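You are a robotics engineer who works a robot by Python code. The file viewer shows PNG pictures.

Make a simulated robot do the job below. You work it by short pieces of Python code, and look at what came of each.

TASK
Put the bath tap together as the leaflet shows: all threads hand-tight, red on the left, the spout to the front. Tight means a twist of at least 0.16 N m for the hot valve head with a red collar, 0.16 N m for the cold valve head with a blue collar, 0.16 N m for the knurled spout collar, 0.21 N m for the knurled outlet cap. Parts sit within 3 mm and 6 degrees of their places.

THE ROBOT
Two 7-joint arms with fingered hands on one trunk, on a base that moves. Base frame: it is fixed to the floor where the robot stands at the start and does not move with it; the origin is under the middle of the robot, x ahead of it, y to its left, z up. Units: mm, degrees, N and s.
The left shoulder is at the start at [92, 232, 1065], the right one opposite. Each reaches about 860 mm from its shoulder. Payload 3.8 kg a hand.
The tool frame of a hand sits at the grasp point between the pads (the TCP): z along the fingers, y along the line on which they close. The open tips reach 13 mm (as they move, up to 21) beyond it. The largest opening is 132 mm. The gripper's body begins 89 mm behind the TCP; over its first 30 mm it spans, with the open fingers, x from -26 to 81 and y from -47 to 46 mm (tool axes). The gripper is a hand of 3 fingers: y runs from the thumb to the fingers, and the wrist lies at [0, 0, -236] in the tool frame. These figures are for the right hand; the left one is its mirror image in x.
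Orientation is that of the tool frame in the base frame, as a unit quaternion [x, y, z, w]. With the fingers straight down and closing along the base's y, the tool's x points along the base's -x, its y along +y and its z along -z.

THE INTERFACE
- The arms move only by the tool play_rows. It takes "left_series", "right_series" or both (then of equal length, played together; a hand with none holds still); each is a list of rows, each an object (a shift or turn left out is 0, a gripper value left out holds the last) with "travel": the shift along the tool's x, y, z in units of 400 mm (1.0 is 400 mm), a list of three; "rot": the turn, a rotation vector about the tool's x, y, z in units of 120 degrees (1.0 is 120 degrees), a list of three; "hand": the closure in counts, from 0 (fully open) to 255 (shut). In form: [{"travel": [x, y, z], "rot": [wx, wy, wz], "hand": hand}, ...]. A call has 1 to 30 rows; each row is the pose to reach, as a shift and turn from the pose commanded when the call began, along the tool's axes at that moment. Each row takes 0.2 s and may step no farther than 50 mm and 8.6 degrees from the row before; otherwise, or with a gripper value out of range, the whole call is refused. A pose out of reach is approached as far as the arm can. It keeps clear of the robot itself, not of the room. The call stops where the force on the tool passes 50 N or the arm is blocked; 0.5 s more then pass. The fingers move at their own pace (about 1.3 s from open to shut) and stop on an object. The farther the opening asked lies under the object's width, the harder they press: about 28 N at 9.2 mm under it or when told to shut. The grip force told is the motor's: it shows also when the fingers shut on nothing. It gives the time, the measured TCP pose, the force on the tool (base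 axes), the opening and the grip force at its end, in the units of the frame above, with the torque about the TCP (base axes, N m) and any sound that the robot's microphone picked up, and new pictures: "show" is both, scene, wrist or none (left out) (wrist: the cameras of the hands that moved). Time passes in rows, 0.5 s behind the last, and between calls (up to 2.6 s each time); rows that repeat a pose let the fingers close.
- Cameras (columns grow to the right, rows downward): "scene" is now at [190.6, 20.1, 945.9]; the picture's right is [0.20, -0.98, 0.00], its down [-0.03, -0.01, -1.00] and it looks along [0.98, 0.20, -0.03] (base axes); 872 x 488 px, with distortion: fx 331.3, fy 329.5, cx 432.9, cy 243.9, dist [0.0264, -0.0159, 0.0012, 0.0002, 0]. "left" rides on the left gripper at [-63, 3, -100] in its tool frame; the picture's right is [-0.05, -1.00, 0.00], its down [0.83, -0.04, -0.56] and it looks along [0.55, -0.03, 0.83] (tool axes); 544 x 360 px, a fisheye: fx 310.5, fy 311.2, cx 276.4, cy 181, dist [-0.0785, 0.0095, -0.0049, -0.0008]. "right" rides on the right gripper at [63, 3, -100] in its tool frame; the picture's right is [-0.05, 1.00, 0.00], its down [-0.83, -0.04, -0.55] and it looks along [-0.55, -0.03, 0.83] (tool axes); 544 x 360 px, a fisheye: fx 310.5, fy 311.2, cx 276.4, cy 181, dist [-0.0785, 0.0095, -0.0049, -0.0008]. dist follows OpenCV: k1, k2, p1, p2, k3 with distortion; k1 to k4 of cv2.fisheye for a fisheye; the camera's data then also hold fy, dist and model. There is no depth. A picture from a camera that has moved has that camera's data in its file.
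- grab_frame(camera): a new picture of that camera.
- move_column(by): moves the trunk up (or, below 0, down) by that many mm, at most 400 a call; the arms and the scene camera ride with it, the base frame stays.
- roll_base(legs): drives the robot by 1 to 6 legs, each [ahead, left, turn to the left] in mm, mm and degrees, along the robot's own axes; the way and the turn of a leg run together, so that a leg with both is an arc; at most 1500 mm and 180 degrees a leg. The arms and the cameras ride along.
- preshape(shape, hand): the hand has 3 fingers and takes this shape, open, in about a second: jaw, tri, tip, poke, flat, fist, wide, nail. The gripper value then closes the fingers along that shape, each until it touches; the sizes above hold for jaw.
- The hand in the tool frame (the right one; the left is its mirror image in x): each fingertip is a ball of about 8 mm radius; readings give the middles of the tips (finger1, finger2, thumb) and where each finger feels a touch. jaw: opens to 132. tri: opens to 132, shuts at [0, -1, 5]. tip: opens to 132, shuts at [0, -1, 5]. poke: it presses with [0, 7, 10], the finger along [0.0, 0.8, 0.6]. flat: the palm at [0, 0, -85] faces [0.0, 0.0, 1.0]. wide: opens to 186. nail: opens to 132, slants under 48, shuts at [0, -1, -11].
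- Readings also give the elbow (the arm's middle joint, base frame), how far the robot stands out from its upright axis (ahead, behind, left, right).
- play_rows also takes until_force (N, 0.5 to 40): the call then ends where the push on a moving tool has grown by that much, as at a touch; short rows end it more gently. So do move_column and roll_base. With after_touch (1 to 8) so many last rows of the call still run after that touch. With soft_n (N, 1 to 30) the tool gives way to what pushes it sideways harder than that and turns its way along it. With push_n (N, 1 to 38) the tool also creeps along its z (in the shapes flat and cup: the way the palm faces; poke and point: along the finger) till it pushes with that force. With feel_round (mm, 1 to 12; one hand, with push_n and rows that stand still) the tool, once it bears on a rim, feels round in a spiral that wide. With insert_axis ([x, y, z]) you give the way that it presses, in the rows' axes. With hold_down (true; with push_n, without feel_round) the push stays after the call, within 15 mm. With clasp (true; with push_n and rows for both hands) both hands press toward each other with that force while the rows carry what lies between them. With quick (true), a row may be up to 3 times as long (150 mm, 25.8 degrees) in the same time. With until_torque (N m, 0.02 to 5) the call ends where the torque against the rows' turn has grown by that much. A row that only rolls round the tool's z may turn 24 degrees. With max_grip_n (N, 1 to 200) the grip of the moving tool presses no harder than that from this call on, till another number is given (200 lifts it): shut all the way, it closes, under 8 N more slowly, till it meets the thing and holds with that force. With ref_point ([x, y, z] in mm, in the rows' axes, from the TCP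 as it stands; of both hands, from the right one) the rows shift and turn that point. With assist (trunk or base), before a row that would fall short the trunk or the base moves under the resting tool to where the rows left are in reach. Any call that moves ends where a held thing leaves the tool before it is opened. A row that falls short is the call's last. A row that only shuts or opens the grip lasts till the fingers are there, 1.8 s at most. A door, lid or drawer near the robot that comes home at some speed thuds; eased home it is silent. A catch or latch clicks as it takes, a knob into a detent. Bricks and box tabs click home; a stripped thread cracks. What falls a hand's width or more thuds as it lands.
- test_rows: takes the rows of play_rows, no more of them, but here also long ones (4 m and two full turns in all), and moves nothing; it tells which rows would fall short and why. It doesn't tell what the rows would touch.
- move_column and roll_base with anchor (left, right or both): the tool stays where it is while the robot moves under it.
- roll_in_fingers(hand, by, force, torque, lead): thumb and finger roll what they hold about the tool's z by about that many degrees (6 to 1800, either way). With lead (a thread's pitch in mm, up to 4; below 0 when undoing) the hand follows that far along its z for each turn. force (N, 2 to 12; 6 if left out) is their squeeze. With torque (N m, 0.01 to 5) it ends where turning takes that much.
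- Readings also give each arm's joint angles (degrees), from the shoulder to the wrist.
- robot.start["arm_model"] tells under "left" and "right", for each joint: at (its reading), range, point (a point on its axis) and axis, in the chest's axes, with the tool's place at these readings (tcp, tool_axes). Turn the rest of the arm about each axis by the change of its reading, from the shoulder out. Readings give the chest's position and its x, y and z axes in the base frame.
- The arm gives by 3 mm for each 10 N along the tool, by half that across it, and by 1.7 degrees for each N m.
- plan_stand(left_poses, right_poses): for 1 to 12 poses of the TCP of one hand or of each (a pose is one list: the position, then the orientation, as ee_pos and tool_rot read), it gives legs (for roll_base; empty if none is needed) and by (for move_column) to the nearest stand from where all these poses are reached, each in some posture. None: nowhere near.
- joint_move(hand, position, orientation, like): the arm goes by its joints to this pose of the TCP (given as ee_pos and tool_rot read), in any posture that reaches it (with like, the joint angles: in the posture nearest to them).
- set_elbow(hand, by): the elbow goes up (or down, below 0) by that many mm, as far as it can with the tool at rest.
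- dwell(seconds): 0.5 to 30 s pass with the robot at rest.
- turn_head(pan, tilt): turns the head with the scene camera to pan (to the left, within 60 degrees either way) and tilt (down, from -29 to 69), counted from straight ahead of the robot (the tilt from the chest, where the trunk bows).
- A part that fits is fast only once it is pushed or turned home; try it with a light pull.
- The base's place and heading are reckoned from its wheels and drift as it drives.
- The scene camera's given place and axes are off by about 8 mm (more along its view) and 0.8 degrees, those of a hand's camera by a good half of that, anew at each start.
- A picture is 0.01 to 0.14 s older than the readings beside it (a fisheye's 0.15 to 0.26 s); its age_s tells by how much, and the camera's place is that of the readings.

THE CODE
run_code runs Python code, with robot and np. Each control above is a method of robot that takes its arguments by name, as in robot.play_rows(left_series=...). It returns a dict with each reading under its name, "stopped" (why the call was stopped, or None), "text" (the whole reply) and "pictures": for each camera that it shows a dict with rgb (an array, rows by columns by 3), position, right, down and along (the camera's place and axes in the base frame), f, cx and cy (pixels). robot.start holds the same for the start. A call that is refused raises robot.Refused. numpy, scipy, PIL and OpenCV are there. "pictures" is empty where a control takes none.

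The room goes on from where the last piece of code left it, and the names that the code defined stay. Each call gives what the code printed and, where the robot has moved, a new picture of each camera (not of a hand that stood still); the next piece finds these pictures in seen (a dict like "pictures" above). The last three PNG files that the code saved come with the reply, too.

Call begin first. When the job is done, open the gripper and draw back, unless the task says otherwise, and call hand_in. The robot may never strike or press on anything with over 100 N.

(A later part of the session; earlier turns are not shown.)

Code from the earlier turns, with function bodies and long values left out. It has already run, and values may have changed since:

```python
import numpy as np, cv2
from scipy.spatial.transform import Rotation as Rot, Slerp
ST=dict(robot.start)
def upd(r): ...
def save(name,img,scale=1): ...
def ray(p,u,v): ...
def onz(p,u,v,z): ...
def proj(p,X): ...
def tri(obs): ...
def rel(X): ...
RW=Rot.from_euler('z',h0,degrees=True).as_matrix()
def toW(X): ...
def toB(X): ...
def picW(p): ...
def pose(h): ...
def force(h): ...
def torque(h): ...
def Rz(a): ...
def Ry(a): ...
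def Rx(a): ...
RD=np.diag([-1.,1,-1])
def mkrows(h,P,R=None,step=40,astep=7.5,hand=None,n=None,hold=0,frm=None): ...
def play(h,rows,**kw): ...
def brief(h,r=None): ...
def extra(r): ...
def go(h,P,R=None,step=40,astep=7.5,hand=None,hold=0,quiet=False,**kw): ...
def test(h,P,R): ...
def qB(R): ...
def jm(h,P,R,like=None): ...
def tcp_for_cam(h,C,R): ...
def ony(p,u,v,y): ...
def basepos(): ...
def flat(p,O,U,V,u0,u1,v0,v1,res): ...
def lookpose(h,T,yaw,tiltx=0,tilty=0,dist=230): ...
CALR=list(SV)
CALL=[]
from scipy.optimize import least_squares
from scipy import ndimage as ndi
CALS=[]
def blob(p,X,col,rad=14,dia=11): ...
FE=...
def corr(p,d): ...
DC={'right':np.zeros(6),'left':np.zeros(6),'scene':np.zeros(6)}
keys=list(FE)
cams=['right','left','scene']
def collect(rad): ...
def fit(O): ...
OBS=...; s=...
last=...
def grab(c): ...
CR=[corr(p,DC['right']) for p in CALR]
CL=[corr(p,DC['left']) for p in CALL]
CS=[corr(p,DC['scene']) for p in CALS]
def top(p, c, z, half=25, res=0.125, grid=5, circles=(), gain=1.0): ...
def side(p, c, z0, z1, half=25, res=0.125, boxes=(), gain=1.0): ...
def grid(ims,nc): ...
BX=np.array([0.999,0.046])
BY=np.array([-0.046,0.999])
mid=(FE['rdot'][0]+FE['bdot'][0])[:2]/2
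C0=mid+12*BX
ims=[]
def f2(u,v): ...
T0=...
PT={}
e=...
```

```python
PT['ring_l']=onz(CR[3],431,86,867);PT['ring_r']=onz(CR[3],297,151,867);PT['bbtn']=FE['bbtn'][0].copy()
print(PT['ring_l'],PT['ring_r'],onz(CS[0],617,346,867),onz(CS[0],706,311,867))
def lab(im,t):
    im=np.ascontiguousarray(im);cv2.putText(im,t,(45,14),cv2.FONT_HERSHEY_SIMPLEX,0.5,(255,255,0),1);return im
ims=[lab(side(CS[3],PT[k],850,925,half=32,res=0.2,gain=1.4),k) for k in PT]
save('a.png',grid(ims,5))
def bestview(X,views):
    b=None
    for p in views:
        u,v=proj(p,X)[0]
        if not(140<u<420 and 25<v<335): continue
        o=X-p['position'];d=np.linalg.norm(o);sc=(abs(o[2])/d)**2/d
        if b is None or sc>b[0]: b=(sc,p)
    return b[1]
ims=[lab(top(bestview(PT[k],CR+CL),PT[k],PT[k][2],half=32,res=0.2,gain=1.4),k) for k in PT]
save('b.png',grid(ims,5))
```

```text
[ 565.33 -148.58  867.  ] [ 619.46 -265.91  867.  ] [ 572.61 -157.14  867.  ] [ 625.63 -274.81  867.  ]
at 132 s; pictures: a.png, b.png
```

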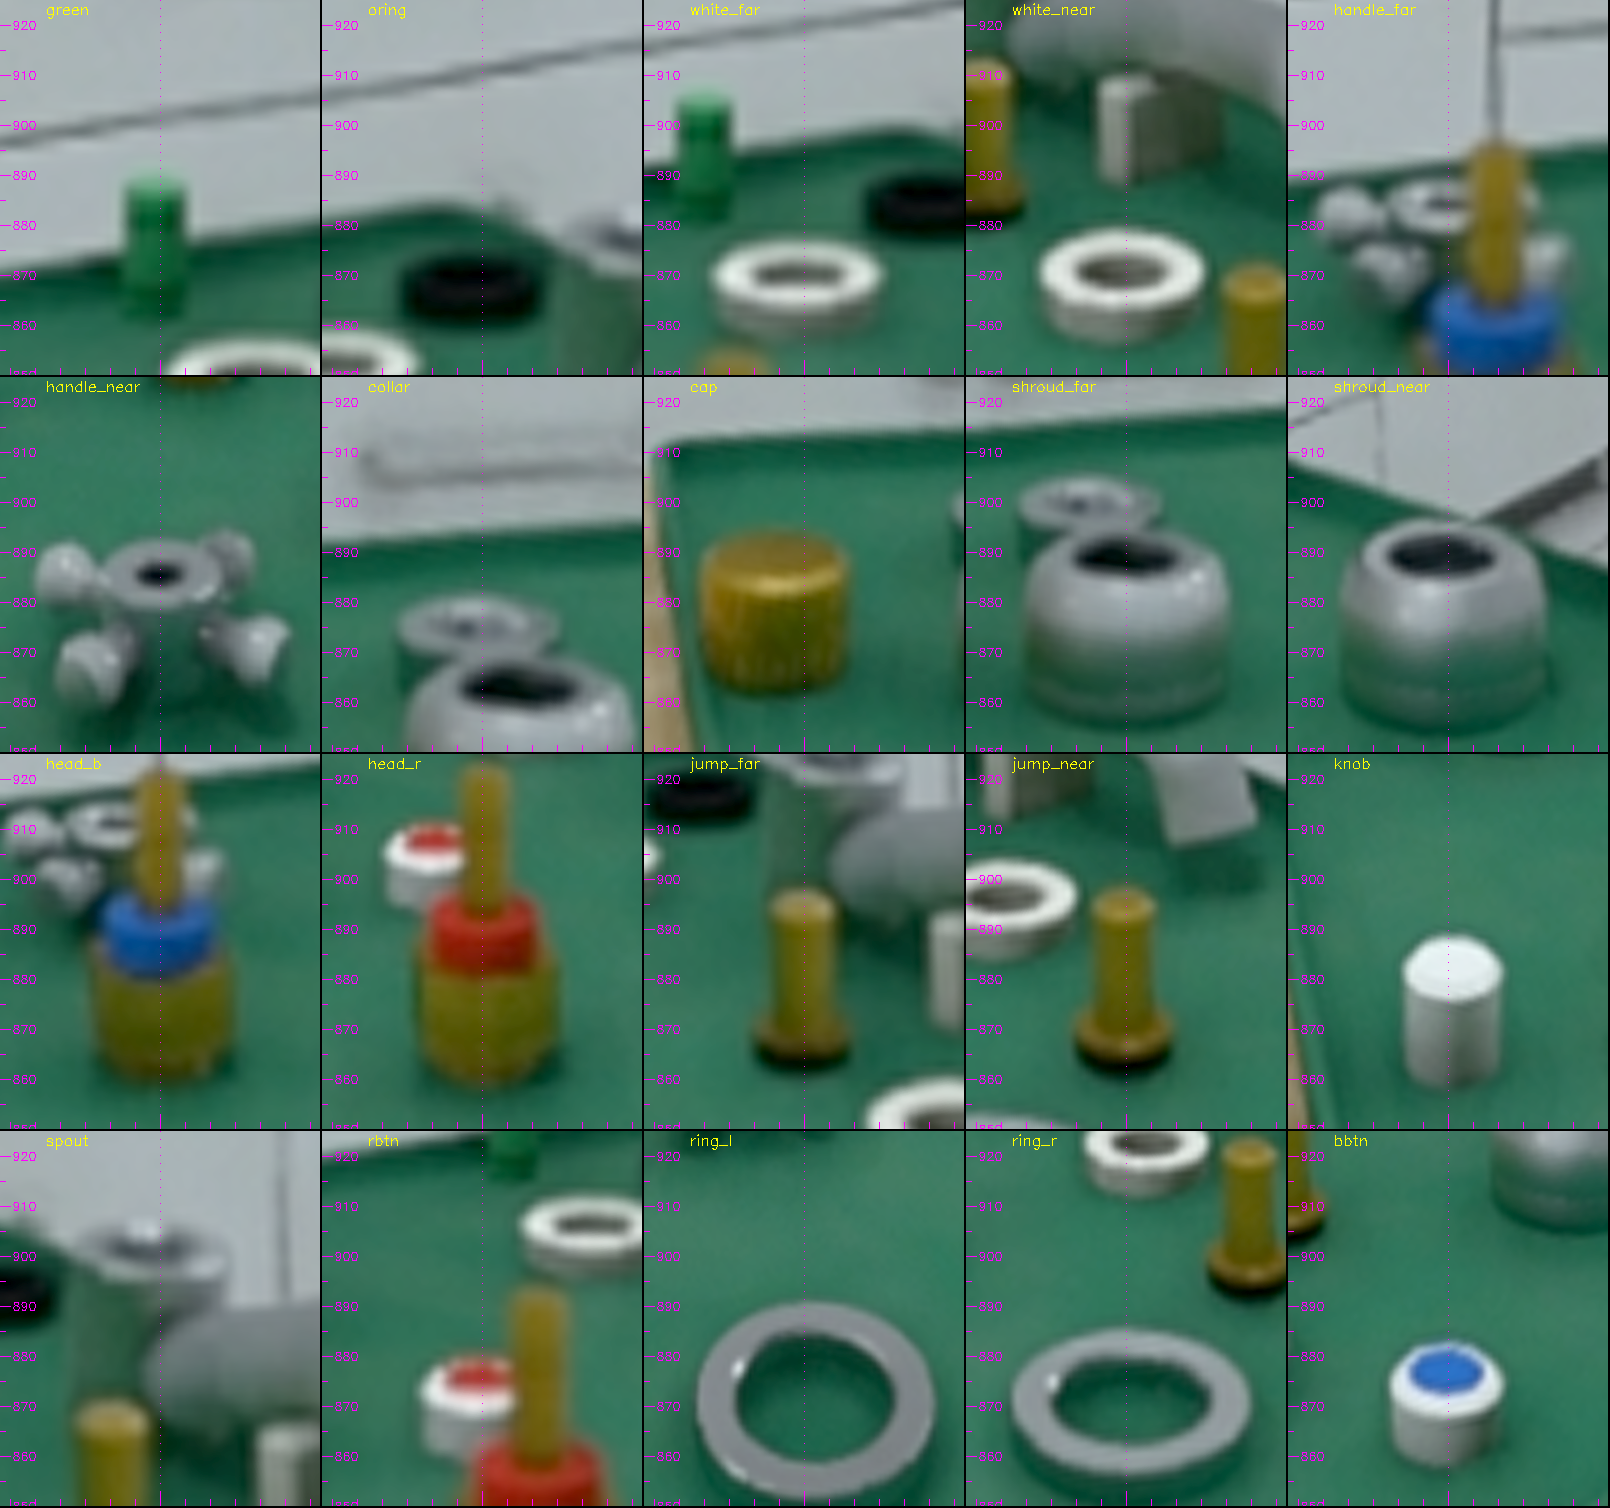

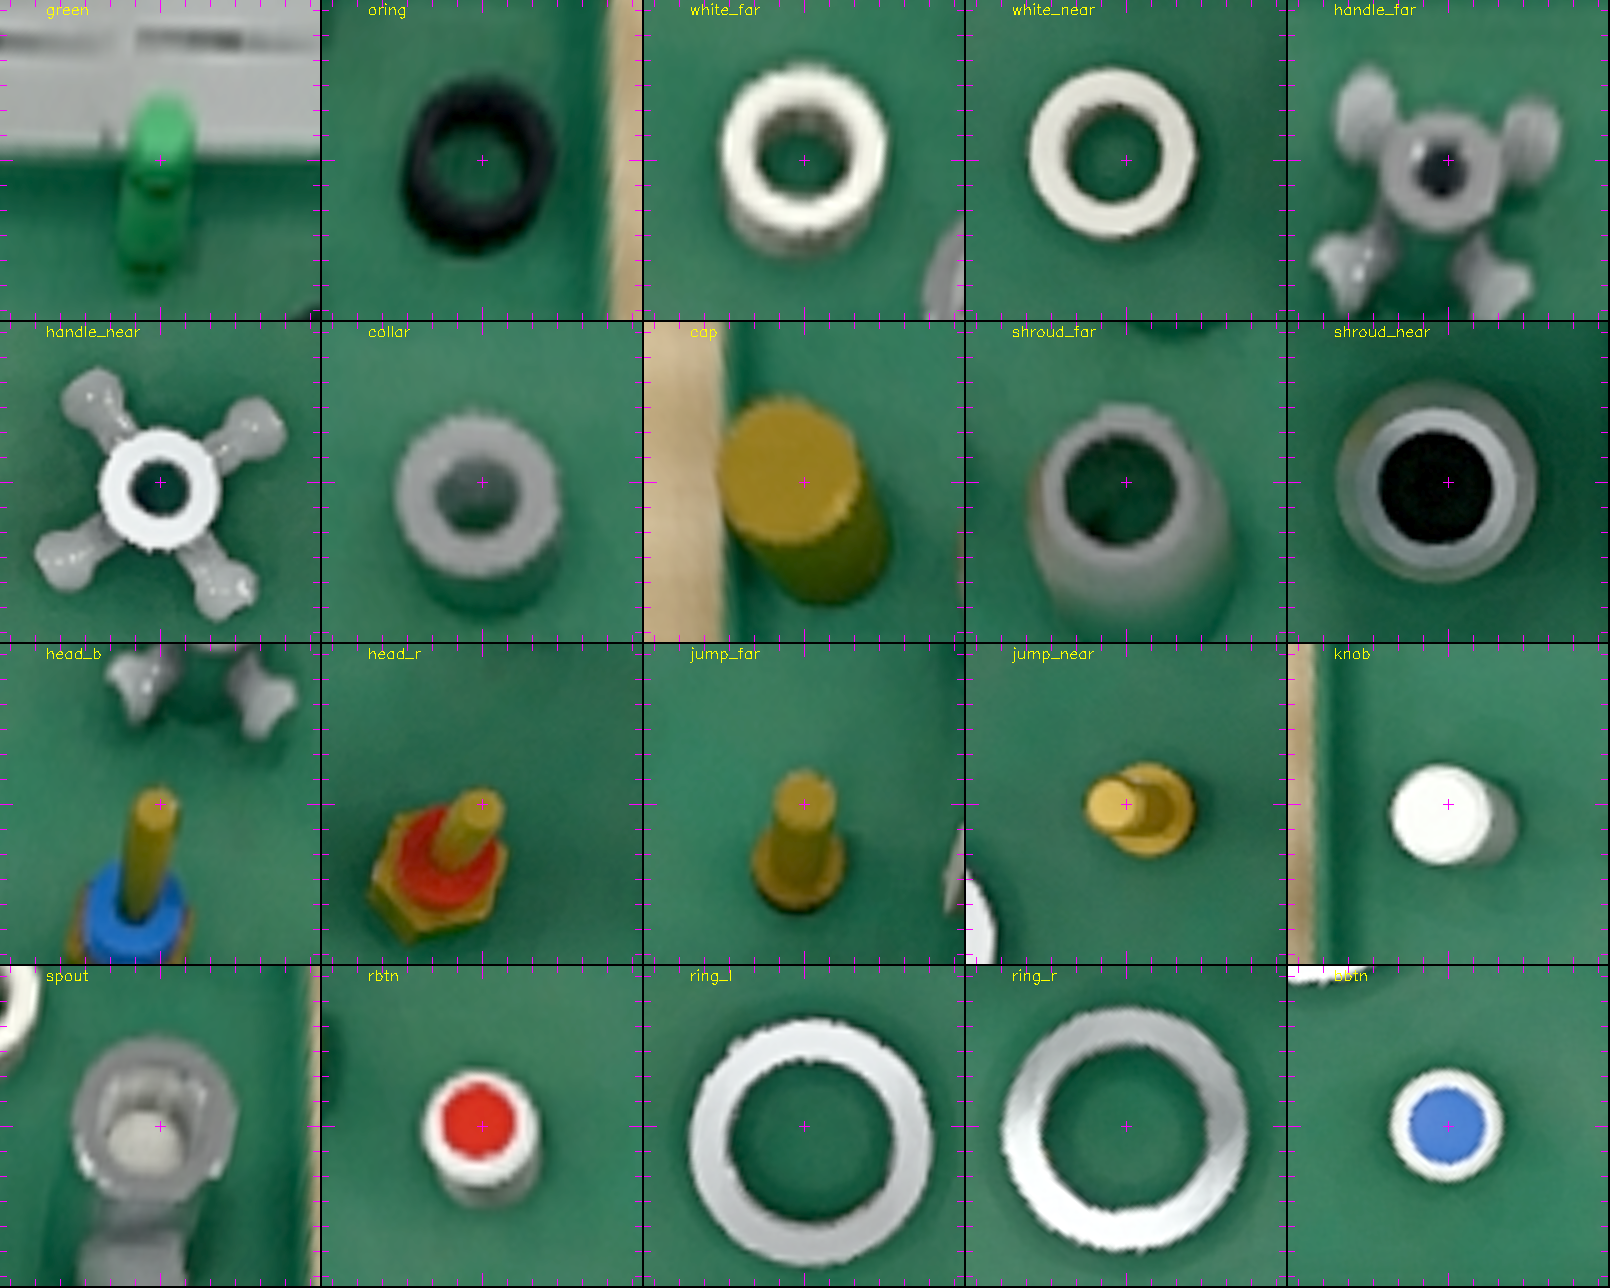

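```python
r=upd(robot.turn_head(pan=0,tilt=25))
r=go('right',[500,-120,1020],RD,quiet=True)
def grip(h,c,n=1,**kw):
    return play(h,[{'hand':c}]*n,**kw)
TAB={}
ims=[]
for sh in ('tri','nail','tip'):
    r=upd(robot.preshape(shape=sh,hand='right'))
    TAB[sh]=[]
    for c in (0,100,150,180,200,220,240,255):
        r=grip('right',c,2)
        print(sh,c,ST['right_finger_gap'],ST['right_fingertips'],ST['right_finger_force'])
        TAB[sh].append((c,ST['right_finger_gap']))
        if c==200:
            a=grab('right')['rgb'][::-1,::-1];b=grab('scene')['rgb'][0:360,330:800];ims+=[a,b]
    r=grip('right',0,1)
save('a.png',grid(ims,2))
```

```text
tri 0 132.0 [[12.0, 73.5, 4.9], [-11.5, 74.1, 5.2], [-0.9, -74.9, 3.6]] 0.0
tri 100 78.1 [[12.1, 46.1, 4.1], [-11.7, 47.1, 4.7], [-0.4, -49.1, 4.2]] 0.1
tri 150 53.3 [[12.4, 35.4, 4.7], [-12.0, 34.5, 4.8], [0.4, -35.6, 4.8]] 0.1
tri 180 39.4 [[12.5, 27.6, 4.6], [-12.3, 26.9, 4.7], [-0.1, -28.0, 4.1]] 0.0
tri 200 27.2 [[11.9, 21.7, 4.8], [-12.3, 22.1, 5.0], [-0.8, -22.7, 3.7]] 0.1
tri 220 18.4 [[11.5, 16.3, 5.3], [-12.1, 16.6, 5.7], [-0.1, -17.3, 3.5]] 0.0
tri 240 8.0 [[12.2, 8.3, 4.2], [-11.8, 8.9, 3.5], [0.0, -9.9, 2.2]] 0.1
tri 255 0.0 [[11.9, 1.2, 2.8], [-11.8, 1.3, 2.6], [0.0, -1.0, 0.6]] 27.5
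nail 0 130.8 [[12.7, 72.6, 5.7], [-11.2, 73.3, 4.5], [0.3, -75.0, 3.5]] 0.1
nail 100 79.6 [[12.0, 48.0, 5.9], [-12.4, 47.2, 6.9], [-0.1, -49.7, 4.4]] 0.1
nail 150 54.2 [[11.9, 35.1, -6.1], [-11.7, 35.3, -6.0], [0.4, -35.7, -6.9]] 0.0
nail 180 40.0 [[11.5, 27.9, -11.1], [-11.6, 28.0, -11.5], [-0.1, -29.1, -12.4]] 0.1
nail 200 27.1 [[11.8, 21.5, -11.4], [-11.5, 20.8, -11.2], [0.2, -22.9, -12.7]] 0.2
nail 220 16.1 [[12.4, 16.1, -11.4], [-12.0, 15.8, -11.3], [0.3, -18.1, -13.0]] 0.0
nail 240 7.1 [[11.2, 10.9, -10.7], [-12.2, 11.3, -10.2], [0.3, -11.9, -12.0]] 0.1
nail 255 0.1 [[11.7, 2.4, -13.6], [-12.0, 2.4, -14.3], [-0.3, -1.6, -16.3]] 28.4
tip 0 131.3 [[11.7, 73.3, 5.0], [-11.6, 73.7, 4.6], [-0.5, -75.3, 4.0]] 0.1
tip 100 78.7 [[11.6, 48.0, 4.9], [-12.1, 47.8, 4.5], [-0.2, -49.1, 3.3]] 0.0
tip 150 54.3 [[12.0, 35.3, 5.0], [-12.5, 34.7, 5.2], [-0.5, -36.2, 3.7]] 0.0
tip 180 38.8 [[12.8, 26.7, 5.8], [-11.2, 26.6, 4.8], [0.3, -27.7, 4.7]] 0.1
tip 200 28.1 [[11.7, 21.5, 5.5], [-11.4, 22.0, 5.4], [0.5, -22.2, 5.2]] 0.1
tip 220 16.1 [[12.7, 9.6, 3.3], [-11.6, 10.1, 3.0], [-0.1, -11.0, 1.3]] 0.2
tip 240 8.2 [[12.2, 10.2, 4.6], [-12.0, 9.6, 4.1], [0.2, -12.0, 3.0]] 0.0
tip 255 0.1 [[12.3, 1.6, 2.5], [-11.7, 0.8, 2.7], [-0.3, -0.8, 1.0]] 28.3
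at 172 s; pictures: scene, right, a.png
```

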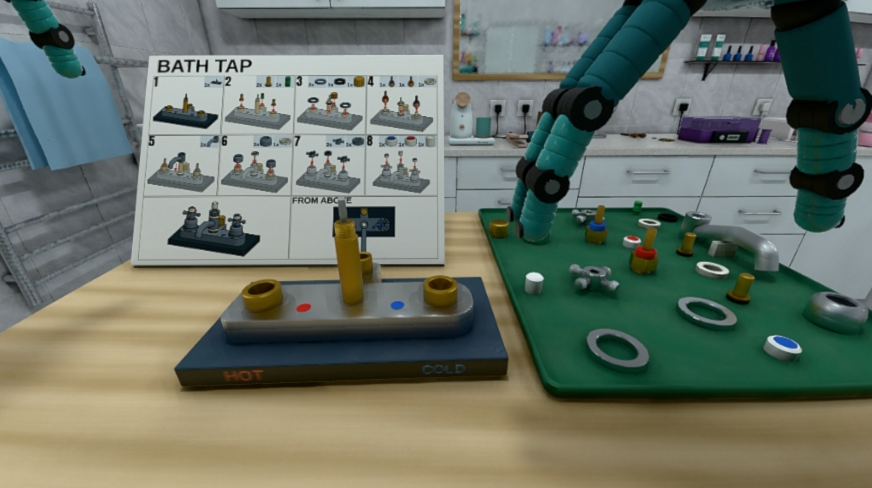

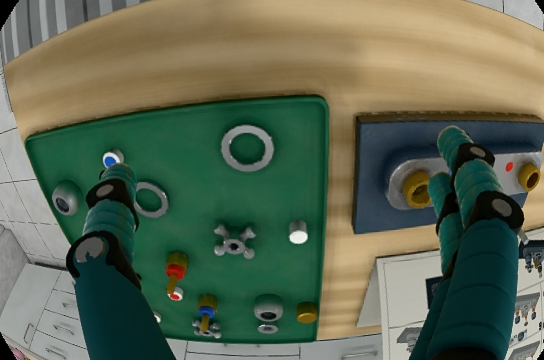

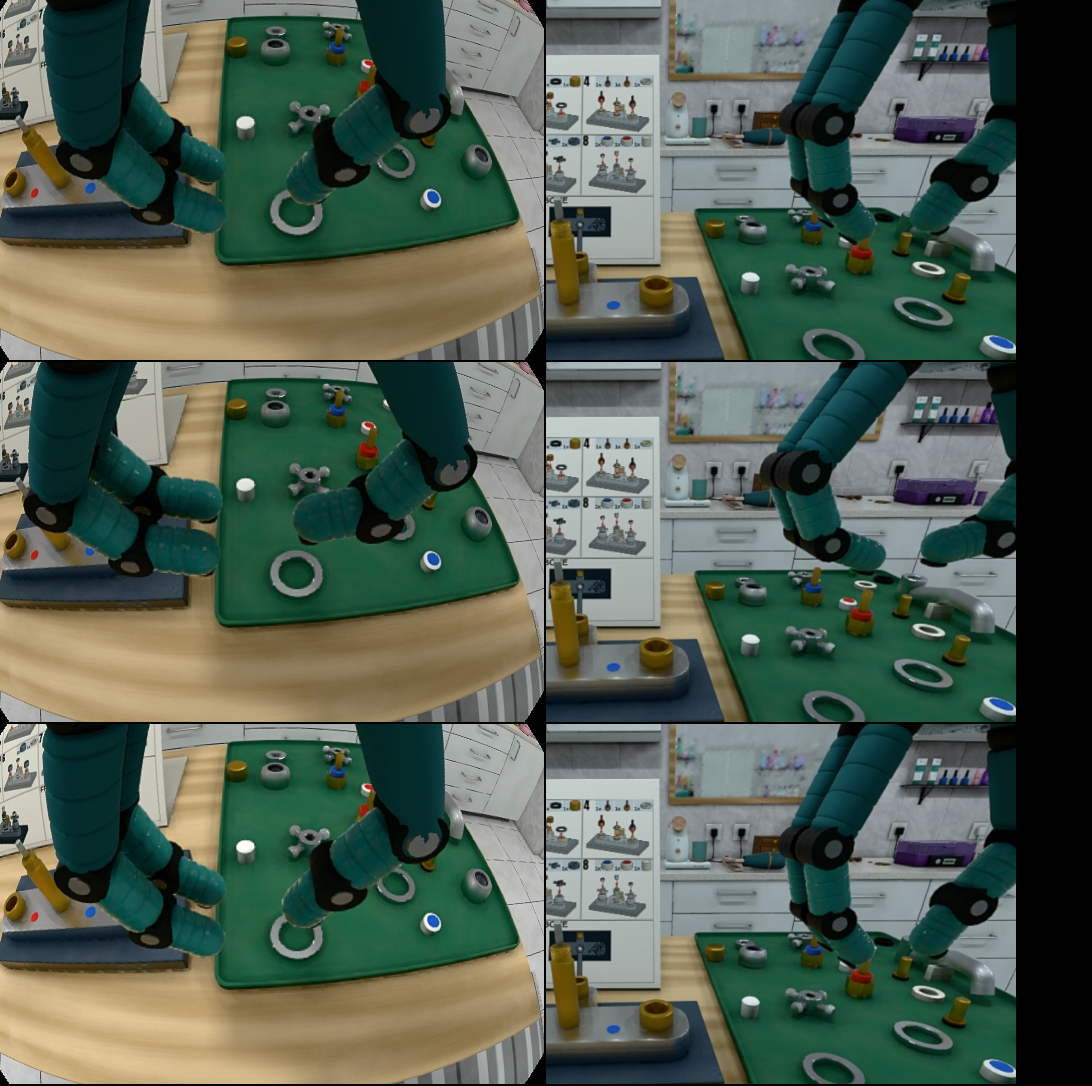

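```python
C0=np.array([588.0,79.9])
ims=[side(p,C0,895,1010,half=22,res=0.125,gain=1.3) for p in (CS[0],CS[2],CR[13],CR[11],CL[1])]
save('a.png',grid(ims,5))
HL=np.array([584.3,157.6]);HR=np.array([591.0,2.2]);HO=np.array([642.3,82.0])
ims=[]
for c,z,cs in ((HL,920.5,(10.5,15)),(HR,920.5,(10.5,15)),(HO,921.5,(7.5,10.3))):
    for p in (CR[14],CR[13],CR[11],CL[4],CL[3],CS[0]): ims.append(top(p,c,z,half=18,res=0.125,circles=cs))
save('b.png',grid(ims,6))
```

```text
at 172 s; pictures: a.png, b.png
```

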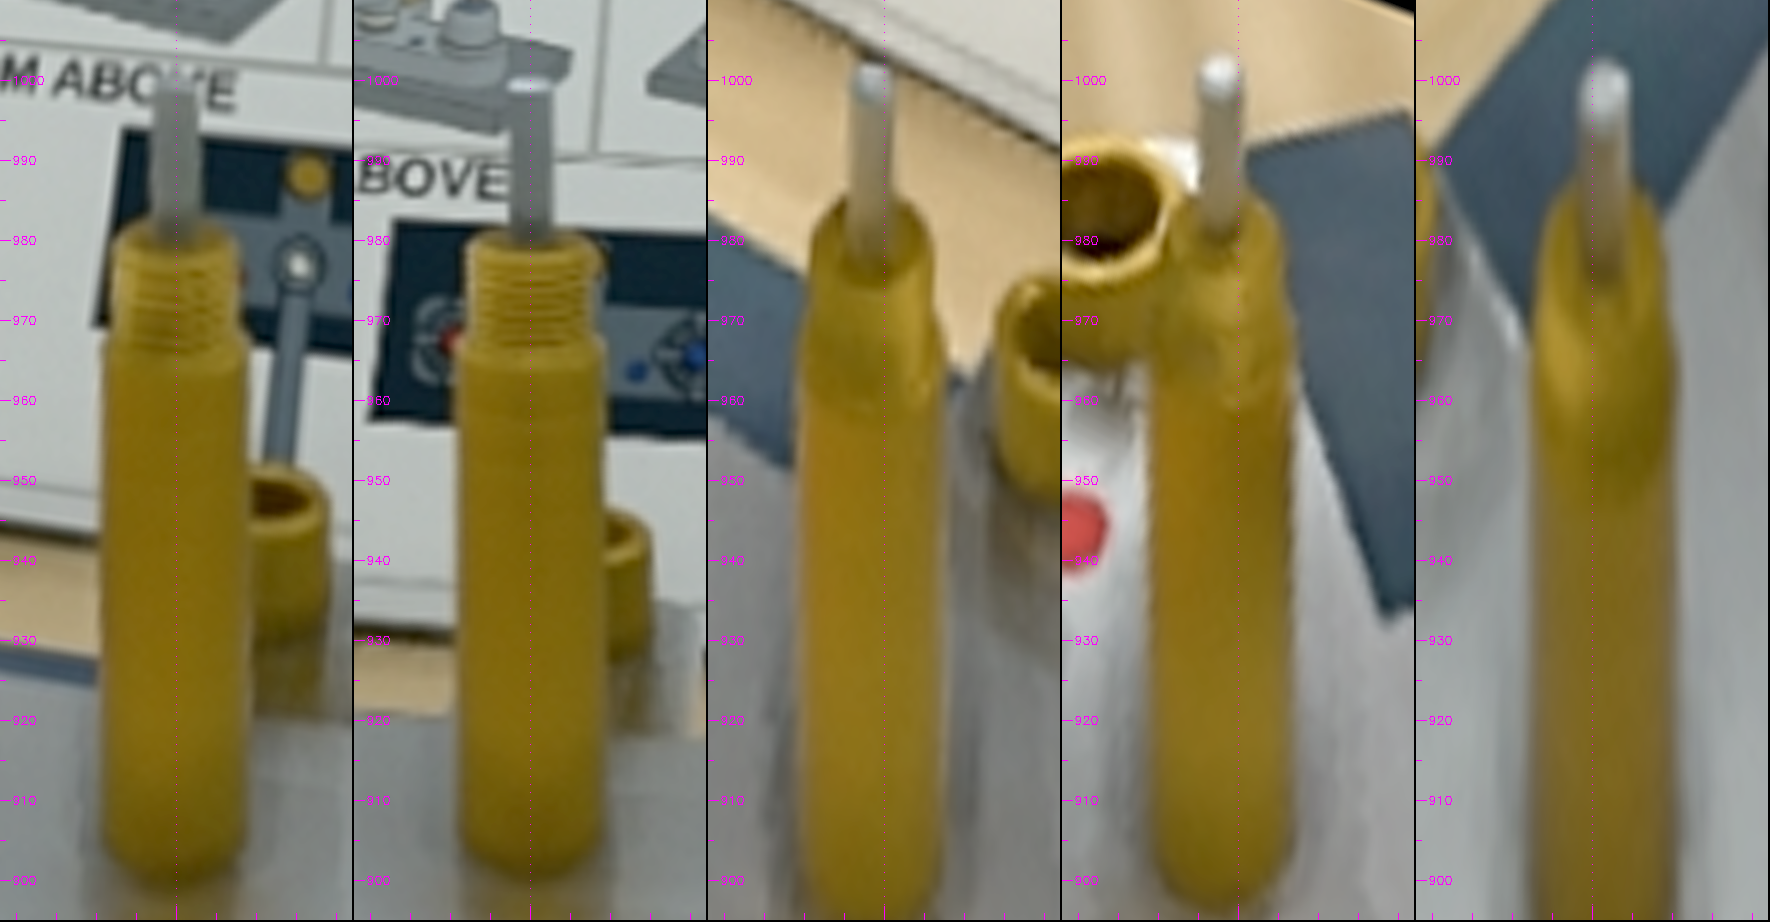

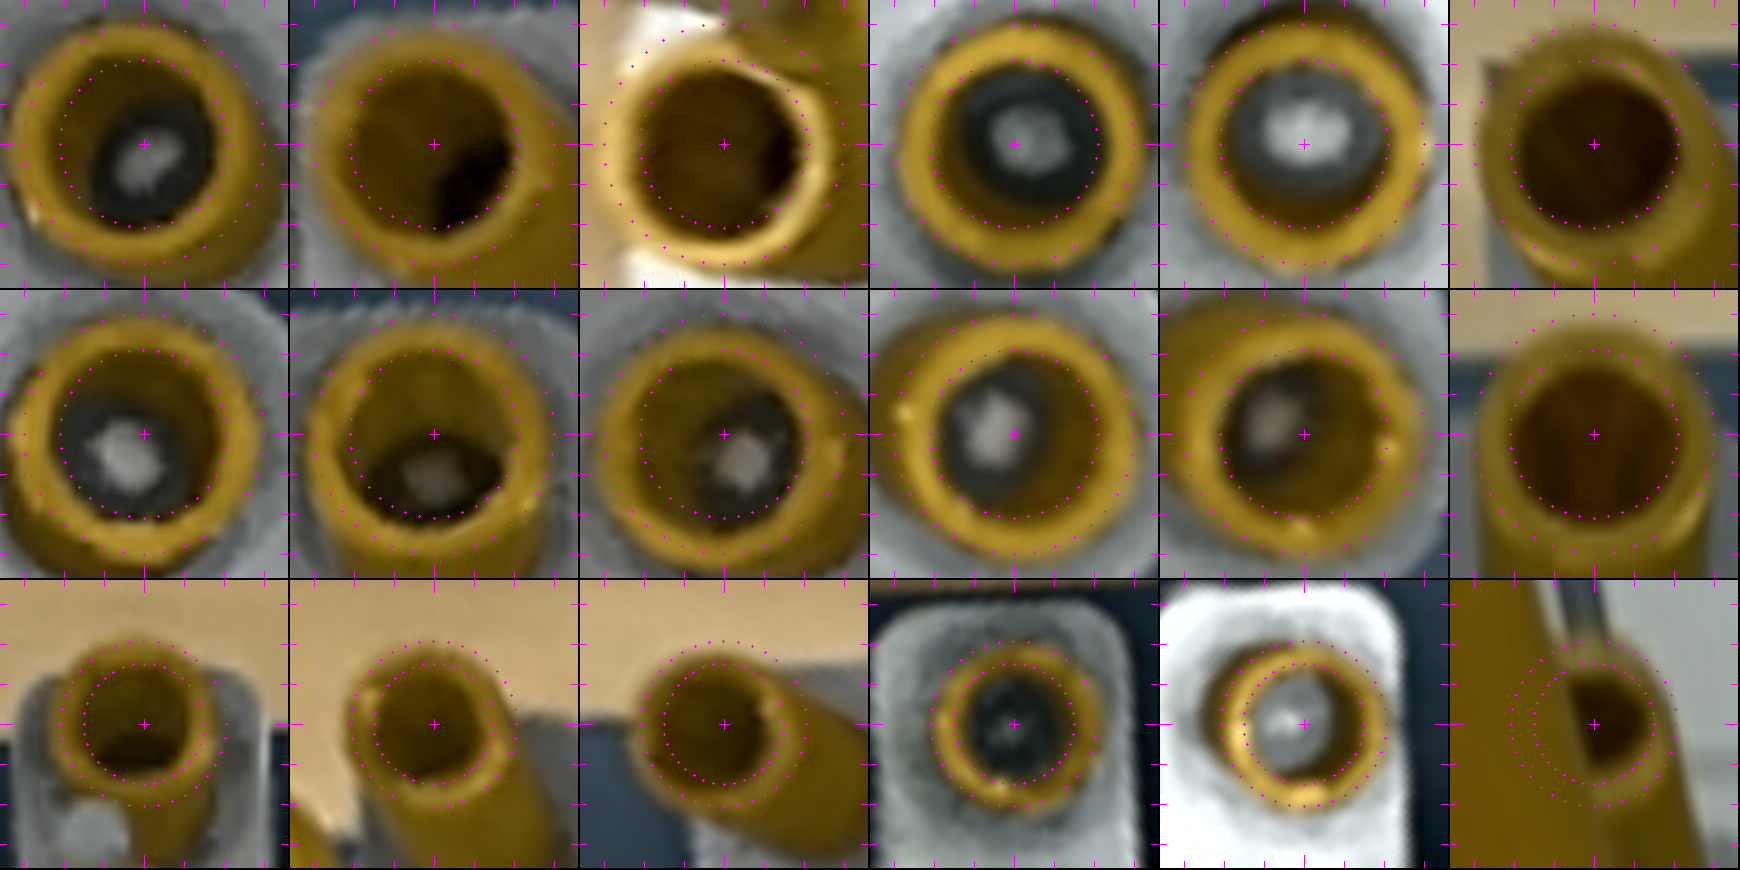

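```python
def cnt(gap): return int(round(np.clip(255*(1-gap/131.5),0,255)))
def goto(h,P,R=None,tol=0.3,atol=0.25,quiet=True,**kw):
    if R is None: R=pose(h)[1]
    r=go(h,P,R,quiet=True,hold=1,**kw)
    for i in range(4):
        if r['stopped']: break
        p,R0=pose(h);ea=np.degrees(np.linalg.norm(Rot.from_matrix(R0.T@R).as_rotvec()))
        if np.linalg.norm(p-P)<tol and ea<atol: break
        if np.linalg.norm(p-P)>15: print('far off',p-P); break
        r=go(h,P,R,quiet=True,hold=1,n=None) if False else go(h,P,R,quiet=True,hold=1)
    p,R0=pose(h);ea=np.degrees(np.linalg.norm(Rot.from_matrix(R0.T@R).as_rotvec()))
    if not quiet or np.linalg.norm(p-P)>1: print('goto',h,p,'err',p-P,'ang %.2f'%ea,r['stopped'])
    return r
def look(c='right',wait=0.5):
    upd(robot.dwell(seconds=wait)); return grab(c)
def fitc(p,c,z,r,arc=None,sr=2.0,feat=None,sign=0,freer=False,it=3):
    # centre of a circle of radius r at height z; arc=(mid deg, half deg) in the W plane
    c=np.array(c[:2],float);im=p['rgb'].astype(np.float32)
    if feat is not None: im=feat(im)[...,None].astype(np.float32)
    angs=np.radians(np.arange(0,360,5.) if arc is None else np.concatenate([np.arange(m-hh,m+hh+.1,4.) for m,hh in np.atleast_2d(arc)]))
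    N=np.stack([np.cos(angs),np.sin(angs)],1)
    for k in range(it):
        t=np.arange(-sr-.5,sr+.51,0.1)
        XY=c+N[:,None,:]*(r+t)[None,:,None]
        px=proj(p,np.c_[XY.reshape(-1,2),np.full(XY.size//2,z)]).astype(np.float32).reshape(len(angs),len(t),2)
        v=cv2.remap(im,px[...,0],px[...,1],cv2.INTER_CUBIC).reshape(len(angs),len(t),-1)
        g=ndi.gaussian_filter1d(v,2.5,axis=1,order=1)
        g=np.linalg.norm(g,axis=2) if sign==0 else sign*g.sum(2)
        g=g[:,5:-5];j=g.argmax(1);w=np.clip(g.max(1),1e-6,None);d=t[5:-5][j];w=np.minimum(w/np.median(w),1.5)
        A=np.c_[N,np.ones(len(N))] if freer else N
        ww=w.copy()
        for _ in range(8):
            s=np.linalg.lstsq(A*ww[:,None],d*ww,rcond=None)[0];e=d-A@s;ww=w/np.sqrt(1+(e/0.25)**2)
        c=c+s[:2]
        if freer: r=r+s[2]
        sr=max(sr*0.6,0.8)
    return c,r,float(np.median(np.abs(e)))
def show(*ims,nc=None,name='a.png'): save(name,grid(list(ims),nc or len(ims)))
brass=lambda im: im[...,0]-im[...,2]
FLOOR=864.
grip('right',cnt(34))
X=PT['jump_near']
goto('right',[X[0],X[1]-2.5,925],RD,quiet=False)
p=look()
c,rr,e=fitc(p,X,895,6,freer=True,feat=lambda im:im[...,0]);print(c,rr,e)
c2,rr2,e=fitc(p,X,869,9.5,freer=True,feat=lambda im:im[...,0],arc=(180,130),sign=-1);print(c2,rr2,e)
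show(top(p,c,895,half=16,res=0.1,circles=(rr,)),top(p,c2,869,half=16,res=0.1,circles=(rr2,)))
```

```text
goto right [ 646.8  -326.72  925.7 ] err [-1.02 -0.26  0.7 ] ang 0.26 None
[ 648.09 -323.  ] 5.812598727878094 0.35080201822215595
[ 649.15 -324.07] 9.745021775654356 0.333475087473511
at 179 s; pictures: scene, right, a.png
```

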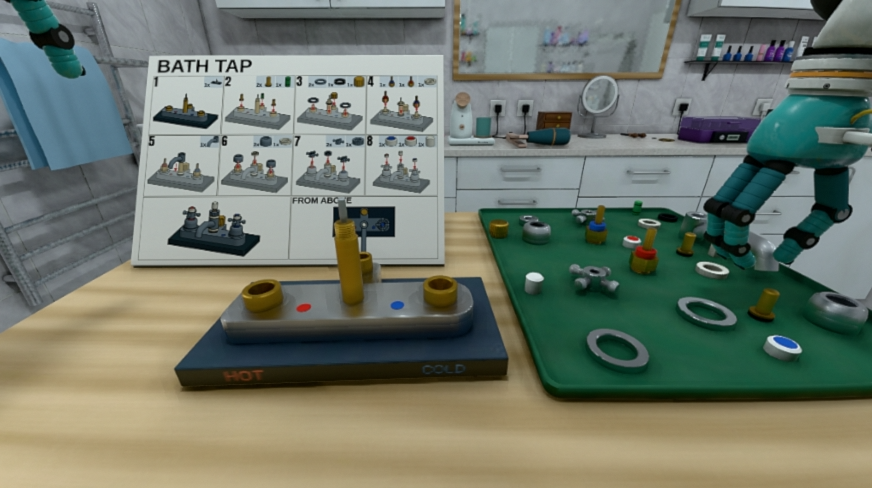

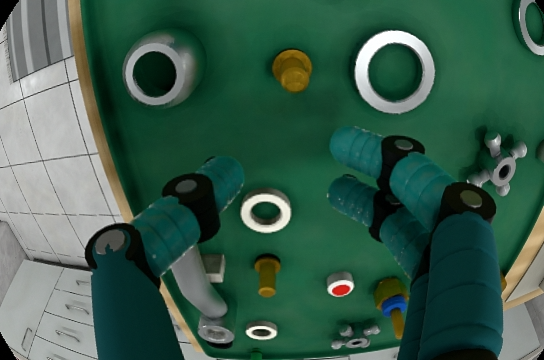

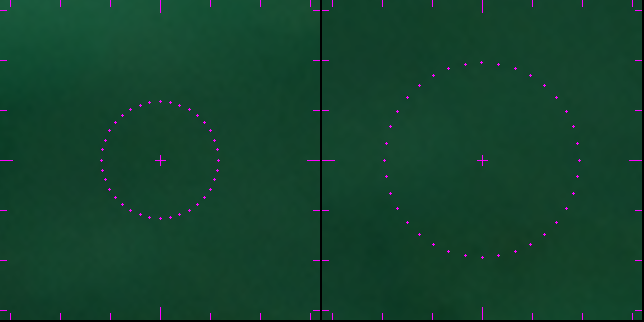

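```python
print(r['text'] if False else ST['text'])
S=grab('scene')
X,e=tri([(p,294,79),(S,770,293)]);print(X,e)
print(onz(p,292,69,869))
d=np.abs(S['rgb'].astype(int)-CS[0]['rgb'].astype(int)).sum(2)
show(cv2.resize(CS[0]['rgb'][190:400,480:872],None,fx=2,fy=2),cv2.resize(S['rgb'][190:400,480:872],None,fx=2,fy=2))
```

```text
clock: 178.8
left_ee_pos: [1181.3, -192.4, 1101.7]
left_tool_rot: [0.492, 0.871, 0.003, 0.002]
left_force: [0.0, -0.1, -0.4]
left_mean force: [-0.11, -0.08, 0.16]
left_wrist_torque: [-0.03, 0.0, -0.01]
left_finger_gap: 131.9
left_finger_force: 0.0
left_shape: jaw
left_fingertips: [[-11.7, 73.9, 5.4], [12.2, 73.2, 4.9], [0.1, -74.9, 4.0]]
left_joint angles: [107.6, 81.7, -83.6, 103.6, -69.0, 92.7, 44.2]
left_elbow: [1475.3, -234.9, 1315.1]
right_ee_pos: [782.0, 298.4, 925.8]
right_tool_rot: [0.963, 0.27, -0.002, 0.0]
right_force: [0.2, -0.9, 0.0]
right_mean force: [-0.12, 0.28, -0.08]
right_wrist_torque: [-0.01, 0.01, 0.0]
right_finger_gap: 35.0
right_finger_force: 0.1
right_shape: tip
right_fingertips: [[12.1, 24.9, 5.1], [-12.1, 25.2, 4.2], [0.2, -26.2, 3.7]]
right_joint angles: [87.2, 69.2, -85.7, 85.1, 98.4, -76.2, -56.8]
right_elbow: [932.2, 547.6, 1226.8]
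trunk travel left (down, up): [-480.0, 2.0]
robot x, y, heading: [1393.8, 280.4, -148.9]
stands out: [564.0, 280.0, 560.0, 540.0]
chest position: [1407.3, 290.6, 1182.1]
chest axes: [[-0.8462, -0.5168, -0.1299], [0.5212, -0.8534, 0.0], [-0.1109, -0.0677, 0.9915]]
head pan, tilt: [0.1, 24.9]
stops so far: 1
[ 617.36 -321.4   893.42] [0.1, 0.1]
[ 618.52 -321.07  869.  ]
at 179 s; pictures: a.png
```

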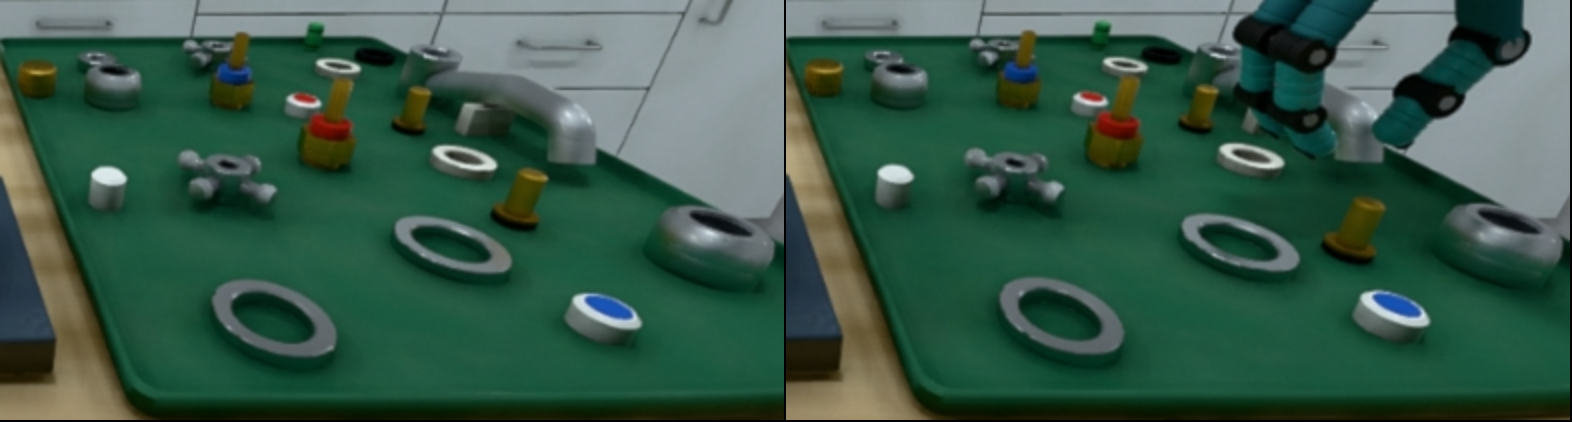

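```python
def step(h,d,n=1,hold=1,**kw):
    p0,R0=pose(h)
    return play(h,mkrows(h,p0+np.array(d,float),R0,n=n,hold=hold),**kw)
go('right',[618,-324,930],RD,step=15,hold=1)
X=np.array([618,-321.3])
prev=None
for d in ([0,0,0],[1,0,0],[1,0,0],[-1,0,0],[-1,0,0],[0,1,0],[0,1,0],[0,-1,0],[0,-1,0],[0,0,1],[0,0,-1],[0,0,0]):
    step('right',d,hold=2)
    p=grab('right')
    c2,rr2,e=fitc(p,PT['ring_r'],871,24,feat=lambda im:im[...,0],sign=-1,arc=(-60,70))
    c,rr,e2=fitc(p,X,869,9.5,feat=lambda im:im[...,0],arc=(180,130),sign=-1)
    P,R=pose('right')
    print(d,P,Rot.from_matrix(R@RD.T).as_rotvec(degrees=True),'jumper',c,'%.2f'%e2,'px',proj(p,[c[0],c[1],869])[0])
c1,rr,e=fitc(p,c,895,6,freer=True,feat=lambda im:im[...,0]);print(c1,rr,e)
show(top(p,c1,895,half=16,res=0.1,circles=(rr,)),top(p,c,869,half=16,res=0.1,circles=(9.5,)))
```

```text
right p [ 617.02 -324.93  929.8 ] z [-0. -0. -1.] y [ 0.01  1.   -0.  ] F [ 0.65 -0.28  0.1 ] T [ 0.02 -0.    0.  ] gap 35.0 gf 0.1 stop None
  >> right joints allow a turn about the tool's z of: [220.0, -120.0] | stops so far: 1
[0, 0, 0] [ 617.21 -324.81  930.  ] [-0.16  0.28 -0.35] jumper [ 617.32 -321.34] 0.22 px [289.85 118.14]
[1, 0, 0] [ 617.18 -324.67  929.9 ] [-0.16  0.28 -0.35] jumper [ 617.37 -321.35] 0.22 px [289.67 118.15]
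[1, 0, 0] [ 618.09 -324.52  930.3 ] [-0.16  0.28 -0.35] jumper [ 616.54 -321.5 ] 0.19 px [289.4  116.58]
[-1, 0, 0] [ 616.26 -325.41  930.5 ] [-0.16  0.28 -0.35] jumper [ 616.52 -321.31] 0.22 px [289.44 117.95]
[-1, 0, 0] [ 616.6  -324.09  929.2 ] [-0.16  0.28 -0.35] jumper [ 616.36 -321.72] 0.22 px [288.03 120.33]
[0, 1, 0] [ 617.28 -323.34  931.6 ] [-0.16  0.28 -0.35] jumper [ 616.88 -320.81] 0.25 px [285.82 118.78]
[0, 1, 0] [ 616.69 -322.97  930.  ] [-0.16  0.28 -0.35] jumper [ 616.9  -320.96] 0.20 px [284.04 119.37]
[0, -1, 0] [ 616.86 -321.33  928.6 ] [-0.16  0.28 -0.35] jumper [ 617.42 -321.84] 0.30 px [285.4  118.92]
[0, -1, 0] [ 616.97 -324.43  929.2 ] [-0.16  0.28 -0.35] jumper [ 617.18 -321.29] 0.23 px [288.15 120.44]
[0, 0, 1] [ 615.99 -324.31  931.5 ] [-0.16  0.28 -0.35] jumper [ 616.94 -322.35] 0.22 px [287.91 120.  ]
[0, 0, -1] [ 616.48 -323.9   928.9 ] [-0.16  0.28 -0.35] jumper [ 616.57 -321.33] 0.20 px [287.82 120.39]
[0, 0, 0] [ 616.39 -323.85  928.9 ] [-0.16  0.28 -0.35] jumper [ 616.48 -321.26] 0.21 px [287.8  120.42]
[ 616.39 -321.21] 6.033676475103046 0.00755366621237296
at 188 s; pictures: scene, right, a.png
```

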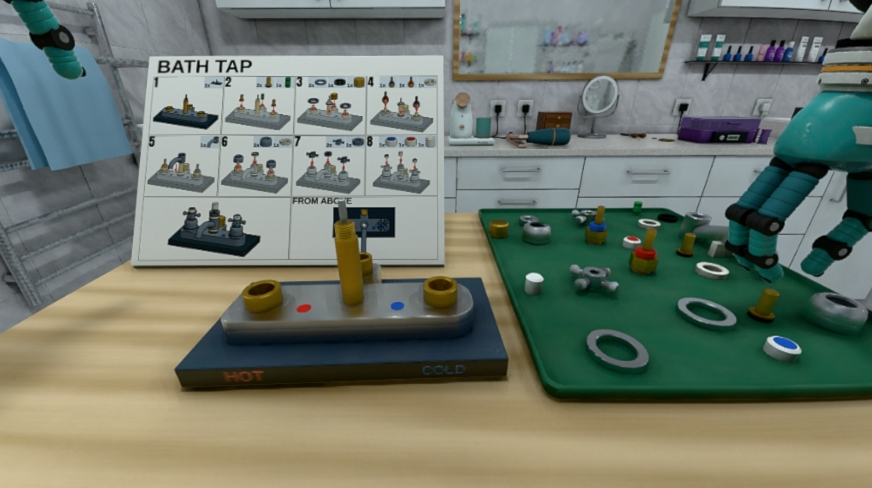

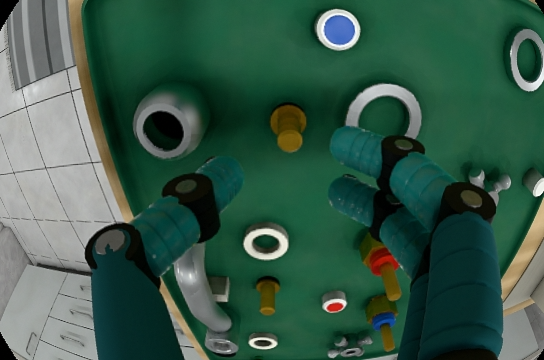

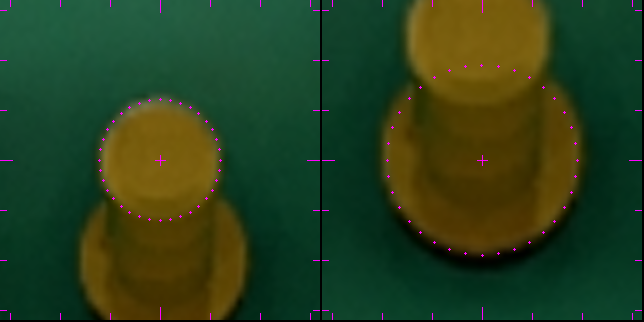

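```python
cum=np.zeros(3);rows_=[]
for d in ([0,0,-3],[3,0,0],[-3,0,0],[0,3,0],[0,-3,0],[0,0,3],[0,0,-3],[0,0,3]):
    step('right',d,hold=2);cum+=d
    r=robot.grab_frame(camera='right');q=picW(r['pictures']['right'])
    P,R=pose('right')
    p=corr(q,DC['right'])
    c,rr,e2=fitc(p,X,895,6,feat=lambda im:im[...,0],sign=-1,arc=(0,100))
    print(d,'P-cum',P-cum,'cam-cum',q['position']-cum,'cam-P',q['position']-P,'grabP',toW(r['right_ee_pos'])-P if 'right_ee_pos' in r else None,c,q['along']*100)
```

```text
[0, 0, -3] P-cum [ 617.63 -322.96  928.4 ] cam-cum [ 554.36 -319.72 1029.5 ] cam-P [-63.27   3.24 101.1 ] grabP None [ 616.52 -322.44] [ 55.04  -3.23 -83.43]
[3, 0, 0] P-cum [ 616.24 -324.17  928.  ] cam-cum [ 554.26 -319.95 1029.1 ] cam-P [-61.98   4.22 101.1 ] grabP None [ 616.64 -321.64] [ 54.98  -3.26 -83.47]
[-3, 0, 0] P-cum [ 616.64 -325.17  928.3 ] cam-cum [ 554.94 -320.88 1029.5 ] cam-P [-61.71   4.28 101.2 ] grabP None [ 617.53 -321.3 ] [ 55.16  -3.33 -83.33]
[0, 3, 0] P-cum [ 617.43 -323.97  929.4 ] cam-cum [ 553.32 -321.73 1030.1 ] cam-P [-64.11   2.24 100.7 ] grabP None [ 615.99 -322.35] [ 55.03  -3.32 -83.44]
[0, -3, 0] P-cum [ 616.34 -323.35  929.2 ] cam-cum [ 554.37 -320.66 1029.7 ] cam-P [-61.97   2.69 100.5 ] grabP None [ 616.74 -322.11] [ 55.05  -3.2  -83.42]
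[0, 0, 3] P-cum [ 617.39 -323.16  928.8 ] cam-cum [ 553.12 -320.6  1029.4 ] cam-P [-64.27   2.56 100.6 ] grabP None [ 615.36 -322.23] [ 55.15  -3.35 -83.35]
[0, 0, -3] P-cum [ 617.09 -324.62  930.9 ] cam-cum [ 554.34 -320.52 1031.8 ] cam-P [-62.75   4.1  100.9 ] grabP None [ 617.58 -321.94] [ 55.16  -3.18 -83.35]
[0, 0, 3] P-cum [ 616.17 -324.41  929.1 ] cam-cum [ 554.63 -320.81 1030.3 ] cam-P [-61.54   3.6  101.2 ] grabP None [ 617.36 -322.3 ] [ 54.97  -3.27 -83.47]
at 194 s; pictures: scene
```

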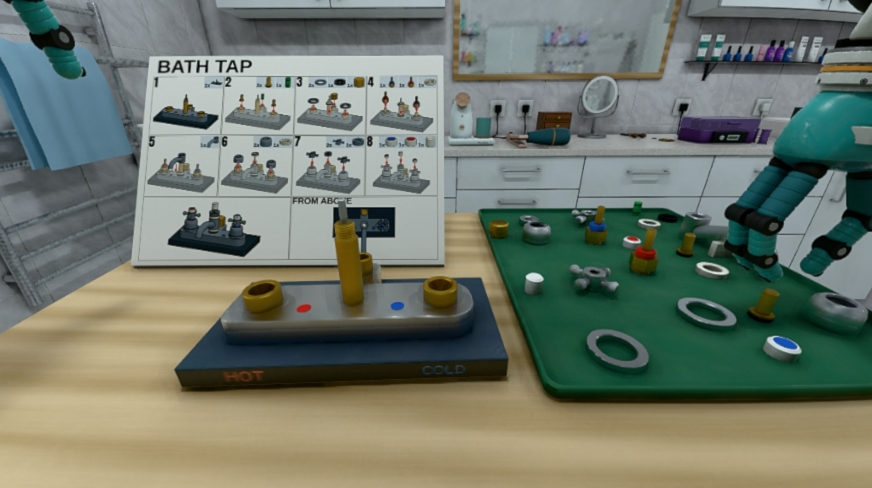

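```python
def mpose(h):
    return toW(ST[h+'_ee_pos']), RW.T@Rot.from_quat(ST[h+'_tool_rot']).as_matrix()
EST={h:[mpose(h)[0],mpose(h)[1],0.36] for h in('left','right')}
EST['right'][0]=np.array([616.8,-324.0,929.0])+cum;EST['right'][2]=0.06
def pose(h): return EST[h][0].copy(),EST[h][1].copy()
def resync(h):
    P,R=mpose(h);EST[h]=[P,R,0.36]
def play(h,rows,**kw):
    P,R,v=EST[h]
    r=upd(robot.play_rows(**{h+'_series':rows},**kw))
    last=rows[-1];D=R@(np.array(last.get('travel',[0,0,0]))*400);rv=np.array(last.get('rot',[0,0,0]))*120
    Pm,Rm=mpose(h)
    moved=np.linalg.norm(D)>1e-6 or np.linalg.norm(rv)>1e-6
    Pp=P+D
    if r['stopped'] or any(k in kw for k in('push_n','soft_n','ref_point','assist')) or np.linalg.norm(Pm-Pp)>3.2: EST[h]=[Pm,Rm,0.36]
    elif moved:
        v=v+0.15**2+(0.005*np.linalg.norm(D))**2+(0.03*np.linalg.norm(rv))**2
        K=v/(v+0.36);EST[h]=[Pp+K*(Pm-Pp),Rm,v*(1-K)]
    else: EST[h][1]=Rm
    return r
MOUNT={'right':np.array([63.1,2.8,-100.5]),'left':np.array([-63.1,2.8,-100.5])}
def grab(c):
    q=picW(robot.grab_frame(camera=c)['pictures'][c])
    if c in MOUNT:
        P,R,v=EST[c];Pm=q['position']-R@MOUNT[c]
        if np.linalg.norm(Pm-P)>4: print('pose mismatch',Pm-P);resync(c);P,R,v=EST[c]
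        if not(c in LASTG and np.allclose(LASTG[c],q['position'],atol=0.25)):
            K=v/(v+0.36);P=P.copy();P[:2]+=K*(Pm-P)[:2];EST[c][0]=P
        LASTG[c]=q['position'].copy()
        q['position']=P+R@MOUNT[c];q['tcp']=P.copy();q['R']=R.copy()
    return corr(q,DC[c])
LASTG={}
def goto(h,P,R=None,step=30,quiet=True,**kw):
    if R is None: R=pose(h)[1]
    P=np.array(P,float)
    r=go(h,P,R,quiet=True,hold=1,step=step,**kw)
    for i in range(2):
        if r['stopped']: break
        p,R0=pose(h);ea=np.degrees(np.linalg.norm(Rot.from_matrix(R0.T@R).as_rotvec()))
        if np.linalg.norm(p-P)<0.35 and ea<0.3: break
        if np.linalg.norm(p-P)>10: print('far off',p-P); break
        r=go(h,P,R,quiet=True,hold=1)
    p,R0=pose(h);ea=np.degrees(np.linalg.norm(Rot.from_matrix(R0.T@R).as_rotvec()))
    if not quiet or np.linalg.norm(p-P)>1 or r['stopped']: print('goto',h,p,'err',p-P,'ang %.2f'%ea,r['stopped'])
    return r
def fing(h='right'):
    print('  gap',ST[h+'_finger_gap'],'gf',ST[h+'_finger_force'],'tips',ST[h+'_fingertips'],[l for l in ST['text'].split('\n') if 'touch' in l or 'sound' in l or 'heard' in l])
def yc(r): return ((r+8.5)-np.sqrt((r+8.5)**2-144))/2-0.5
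redf=lambda im:im[...,0]
J=np.array([616.7,-321.9])
goto('right',[J[0],J[1]-yc(6),910],RD,step=10)
goto('right',[J[0],J[1]-yc(6),894],RD,step=5,quiet=False)
p=look()
c,rr,e=fitc(p,J,895,6,feat=redf,sign=-1,arc=(0,100));print(c,e,'in tool',p['R'].T@(np.r_[c,895]-p['tcp']))
S=grab('scene')
show(top(p,c,895,half=30,res=0.15,circles=(6,)),side(S,c,855,915,half=30,res=0.15,gain=1.3))
```

```text
goto right [ 616.88 -324.31  893.82] err [ 0.18  0.27 -0.18] ang 0.69 None
[ 616.34 -322.66] 0.17886071965690875 in tool [ 0.68  1.4  -1.16]
at 197 s; pictures: scene, right, a.png
```

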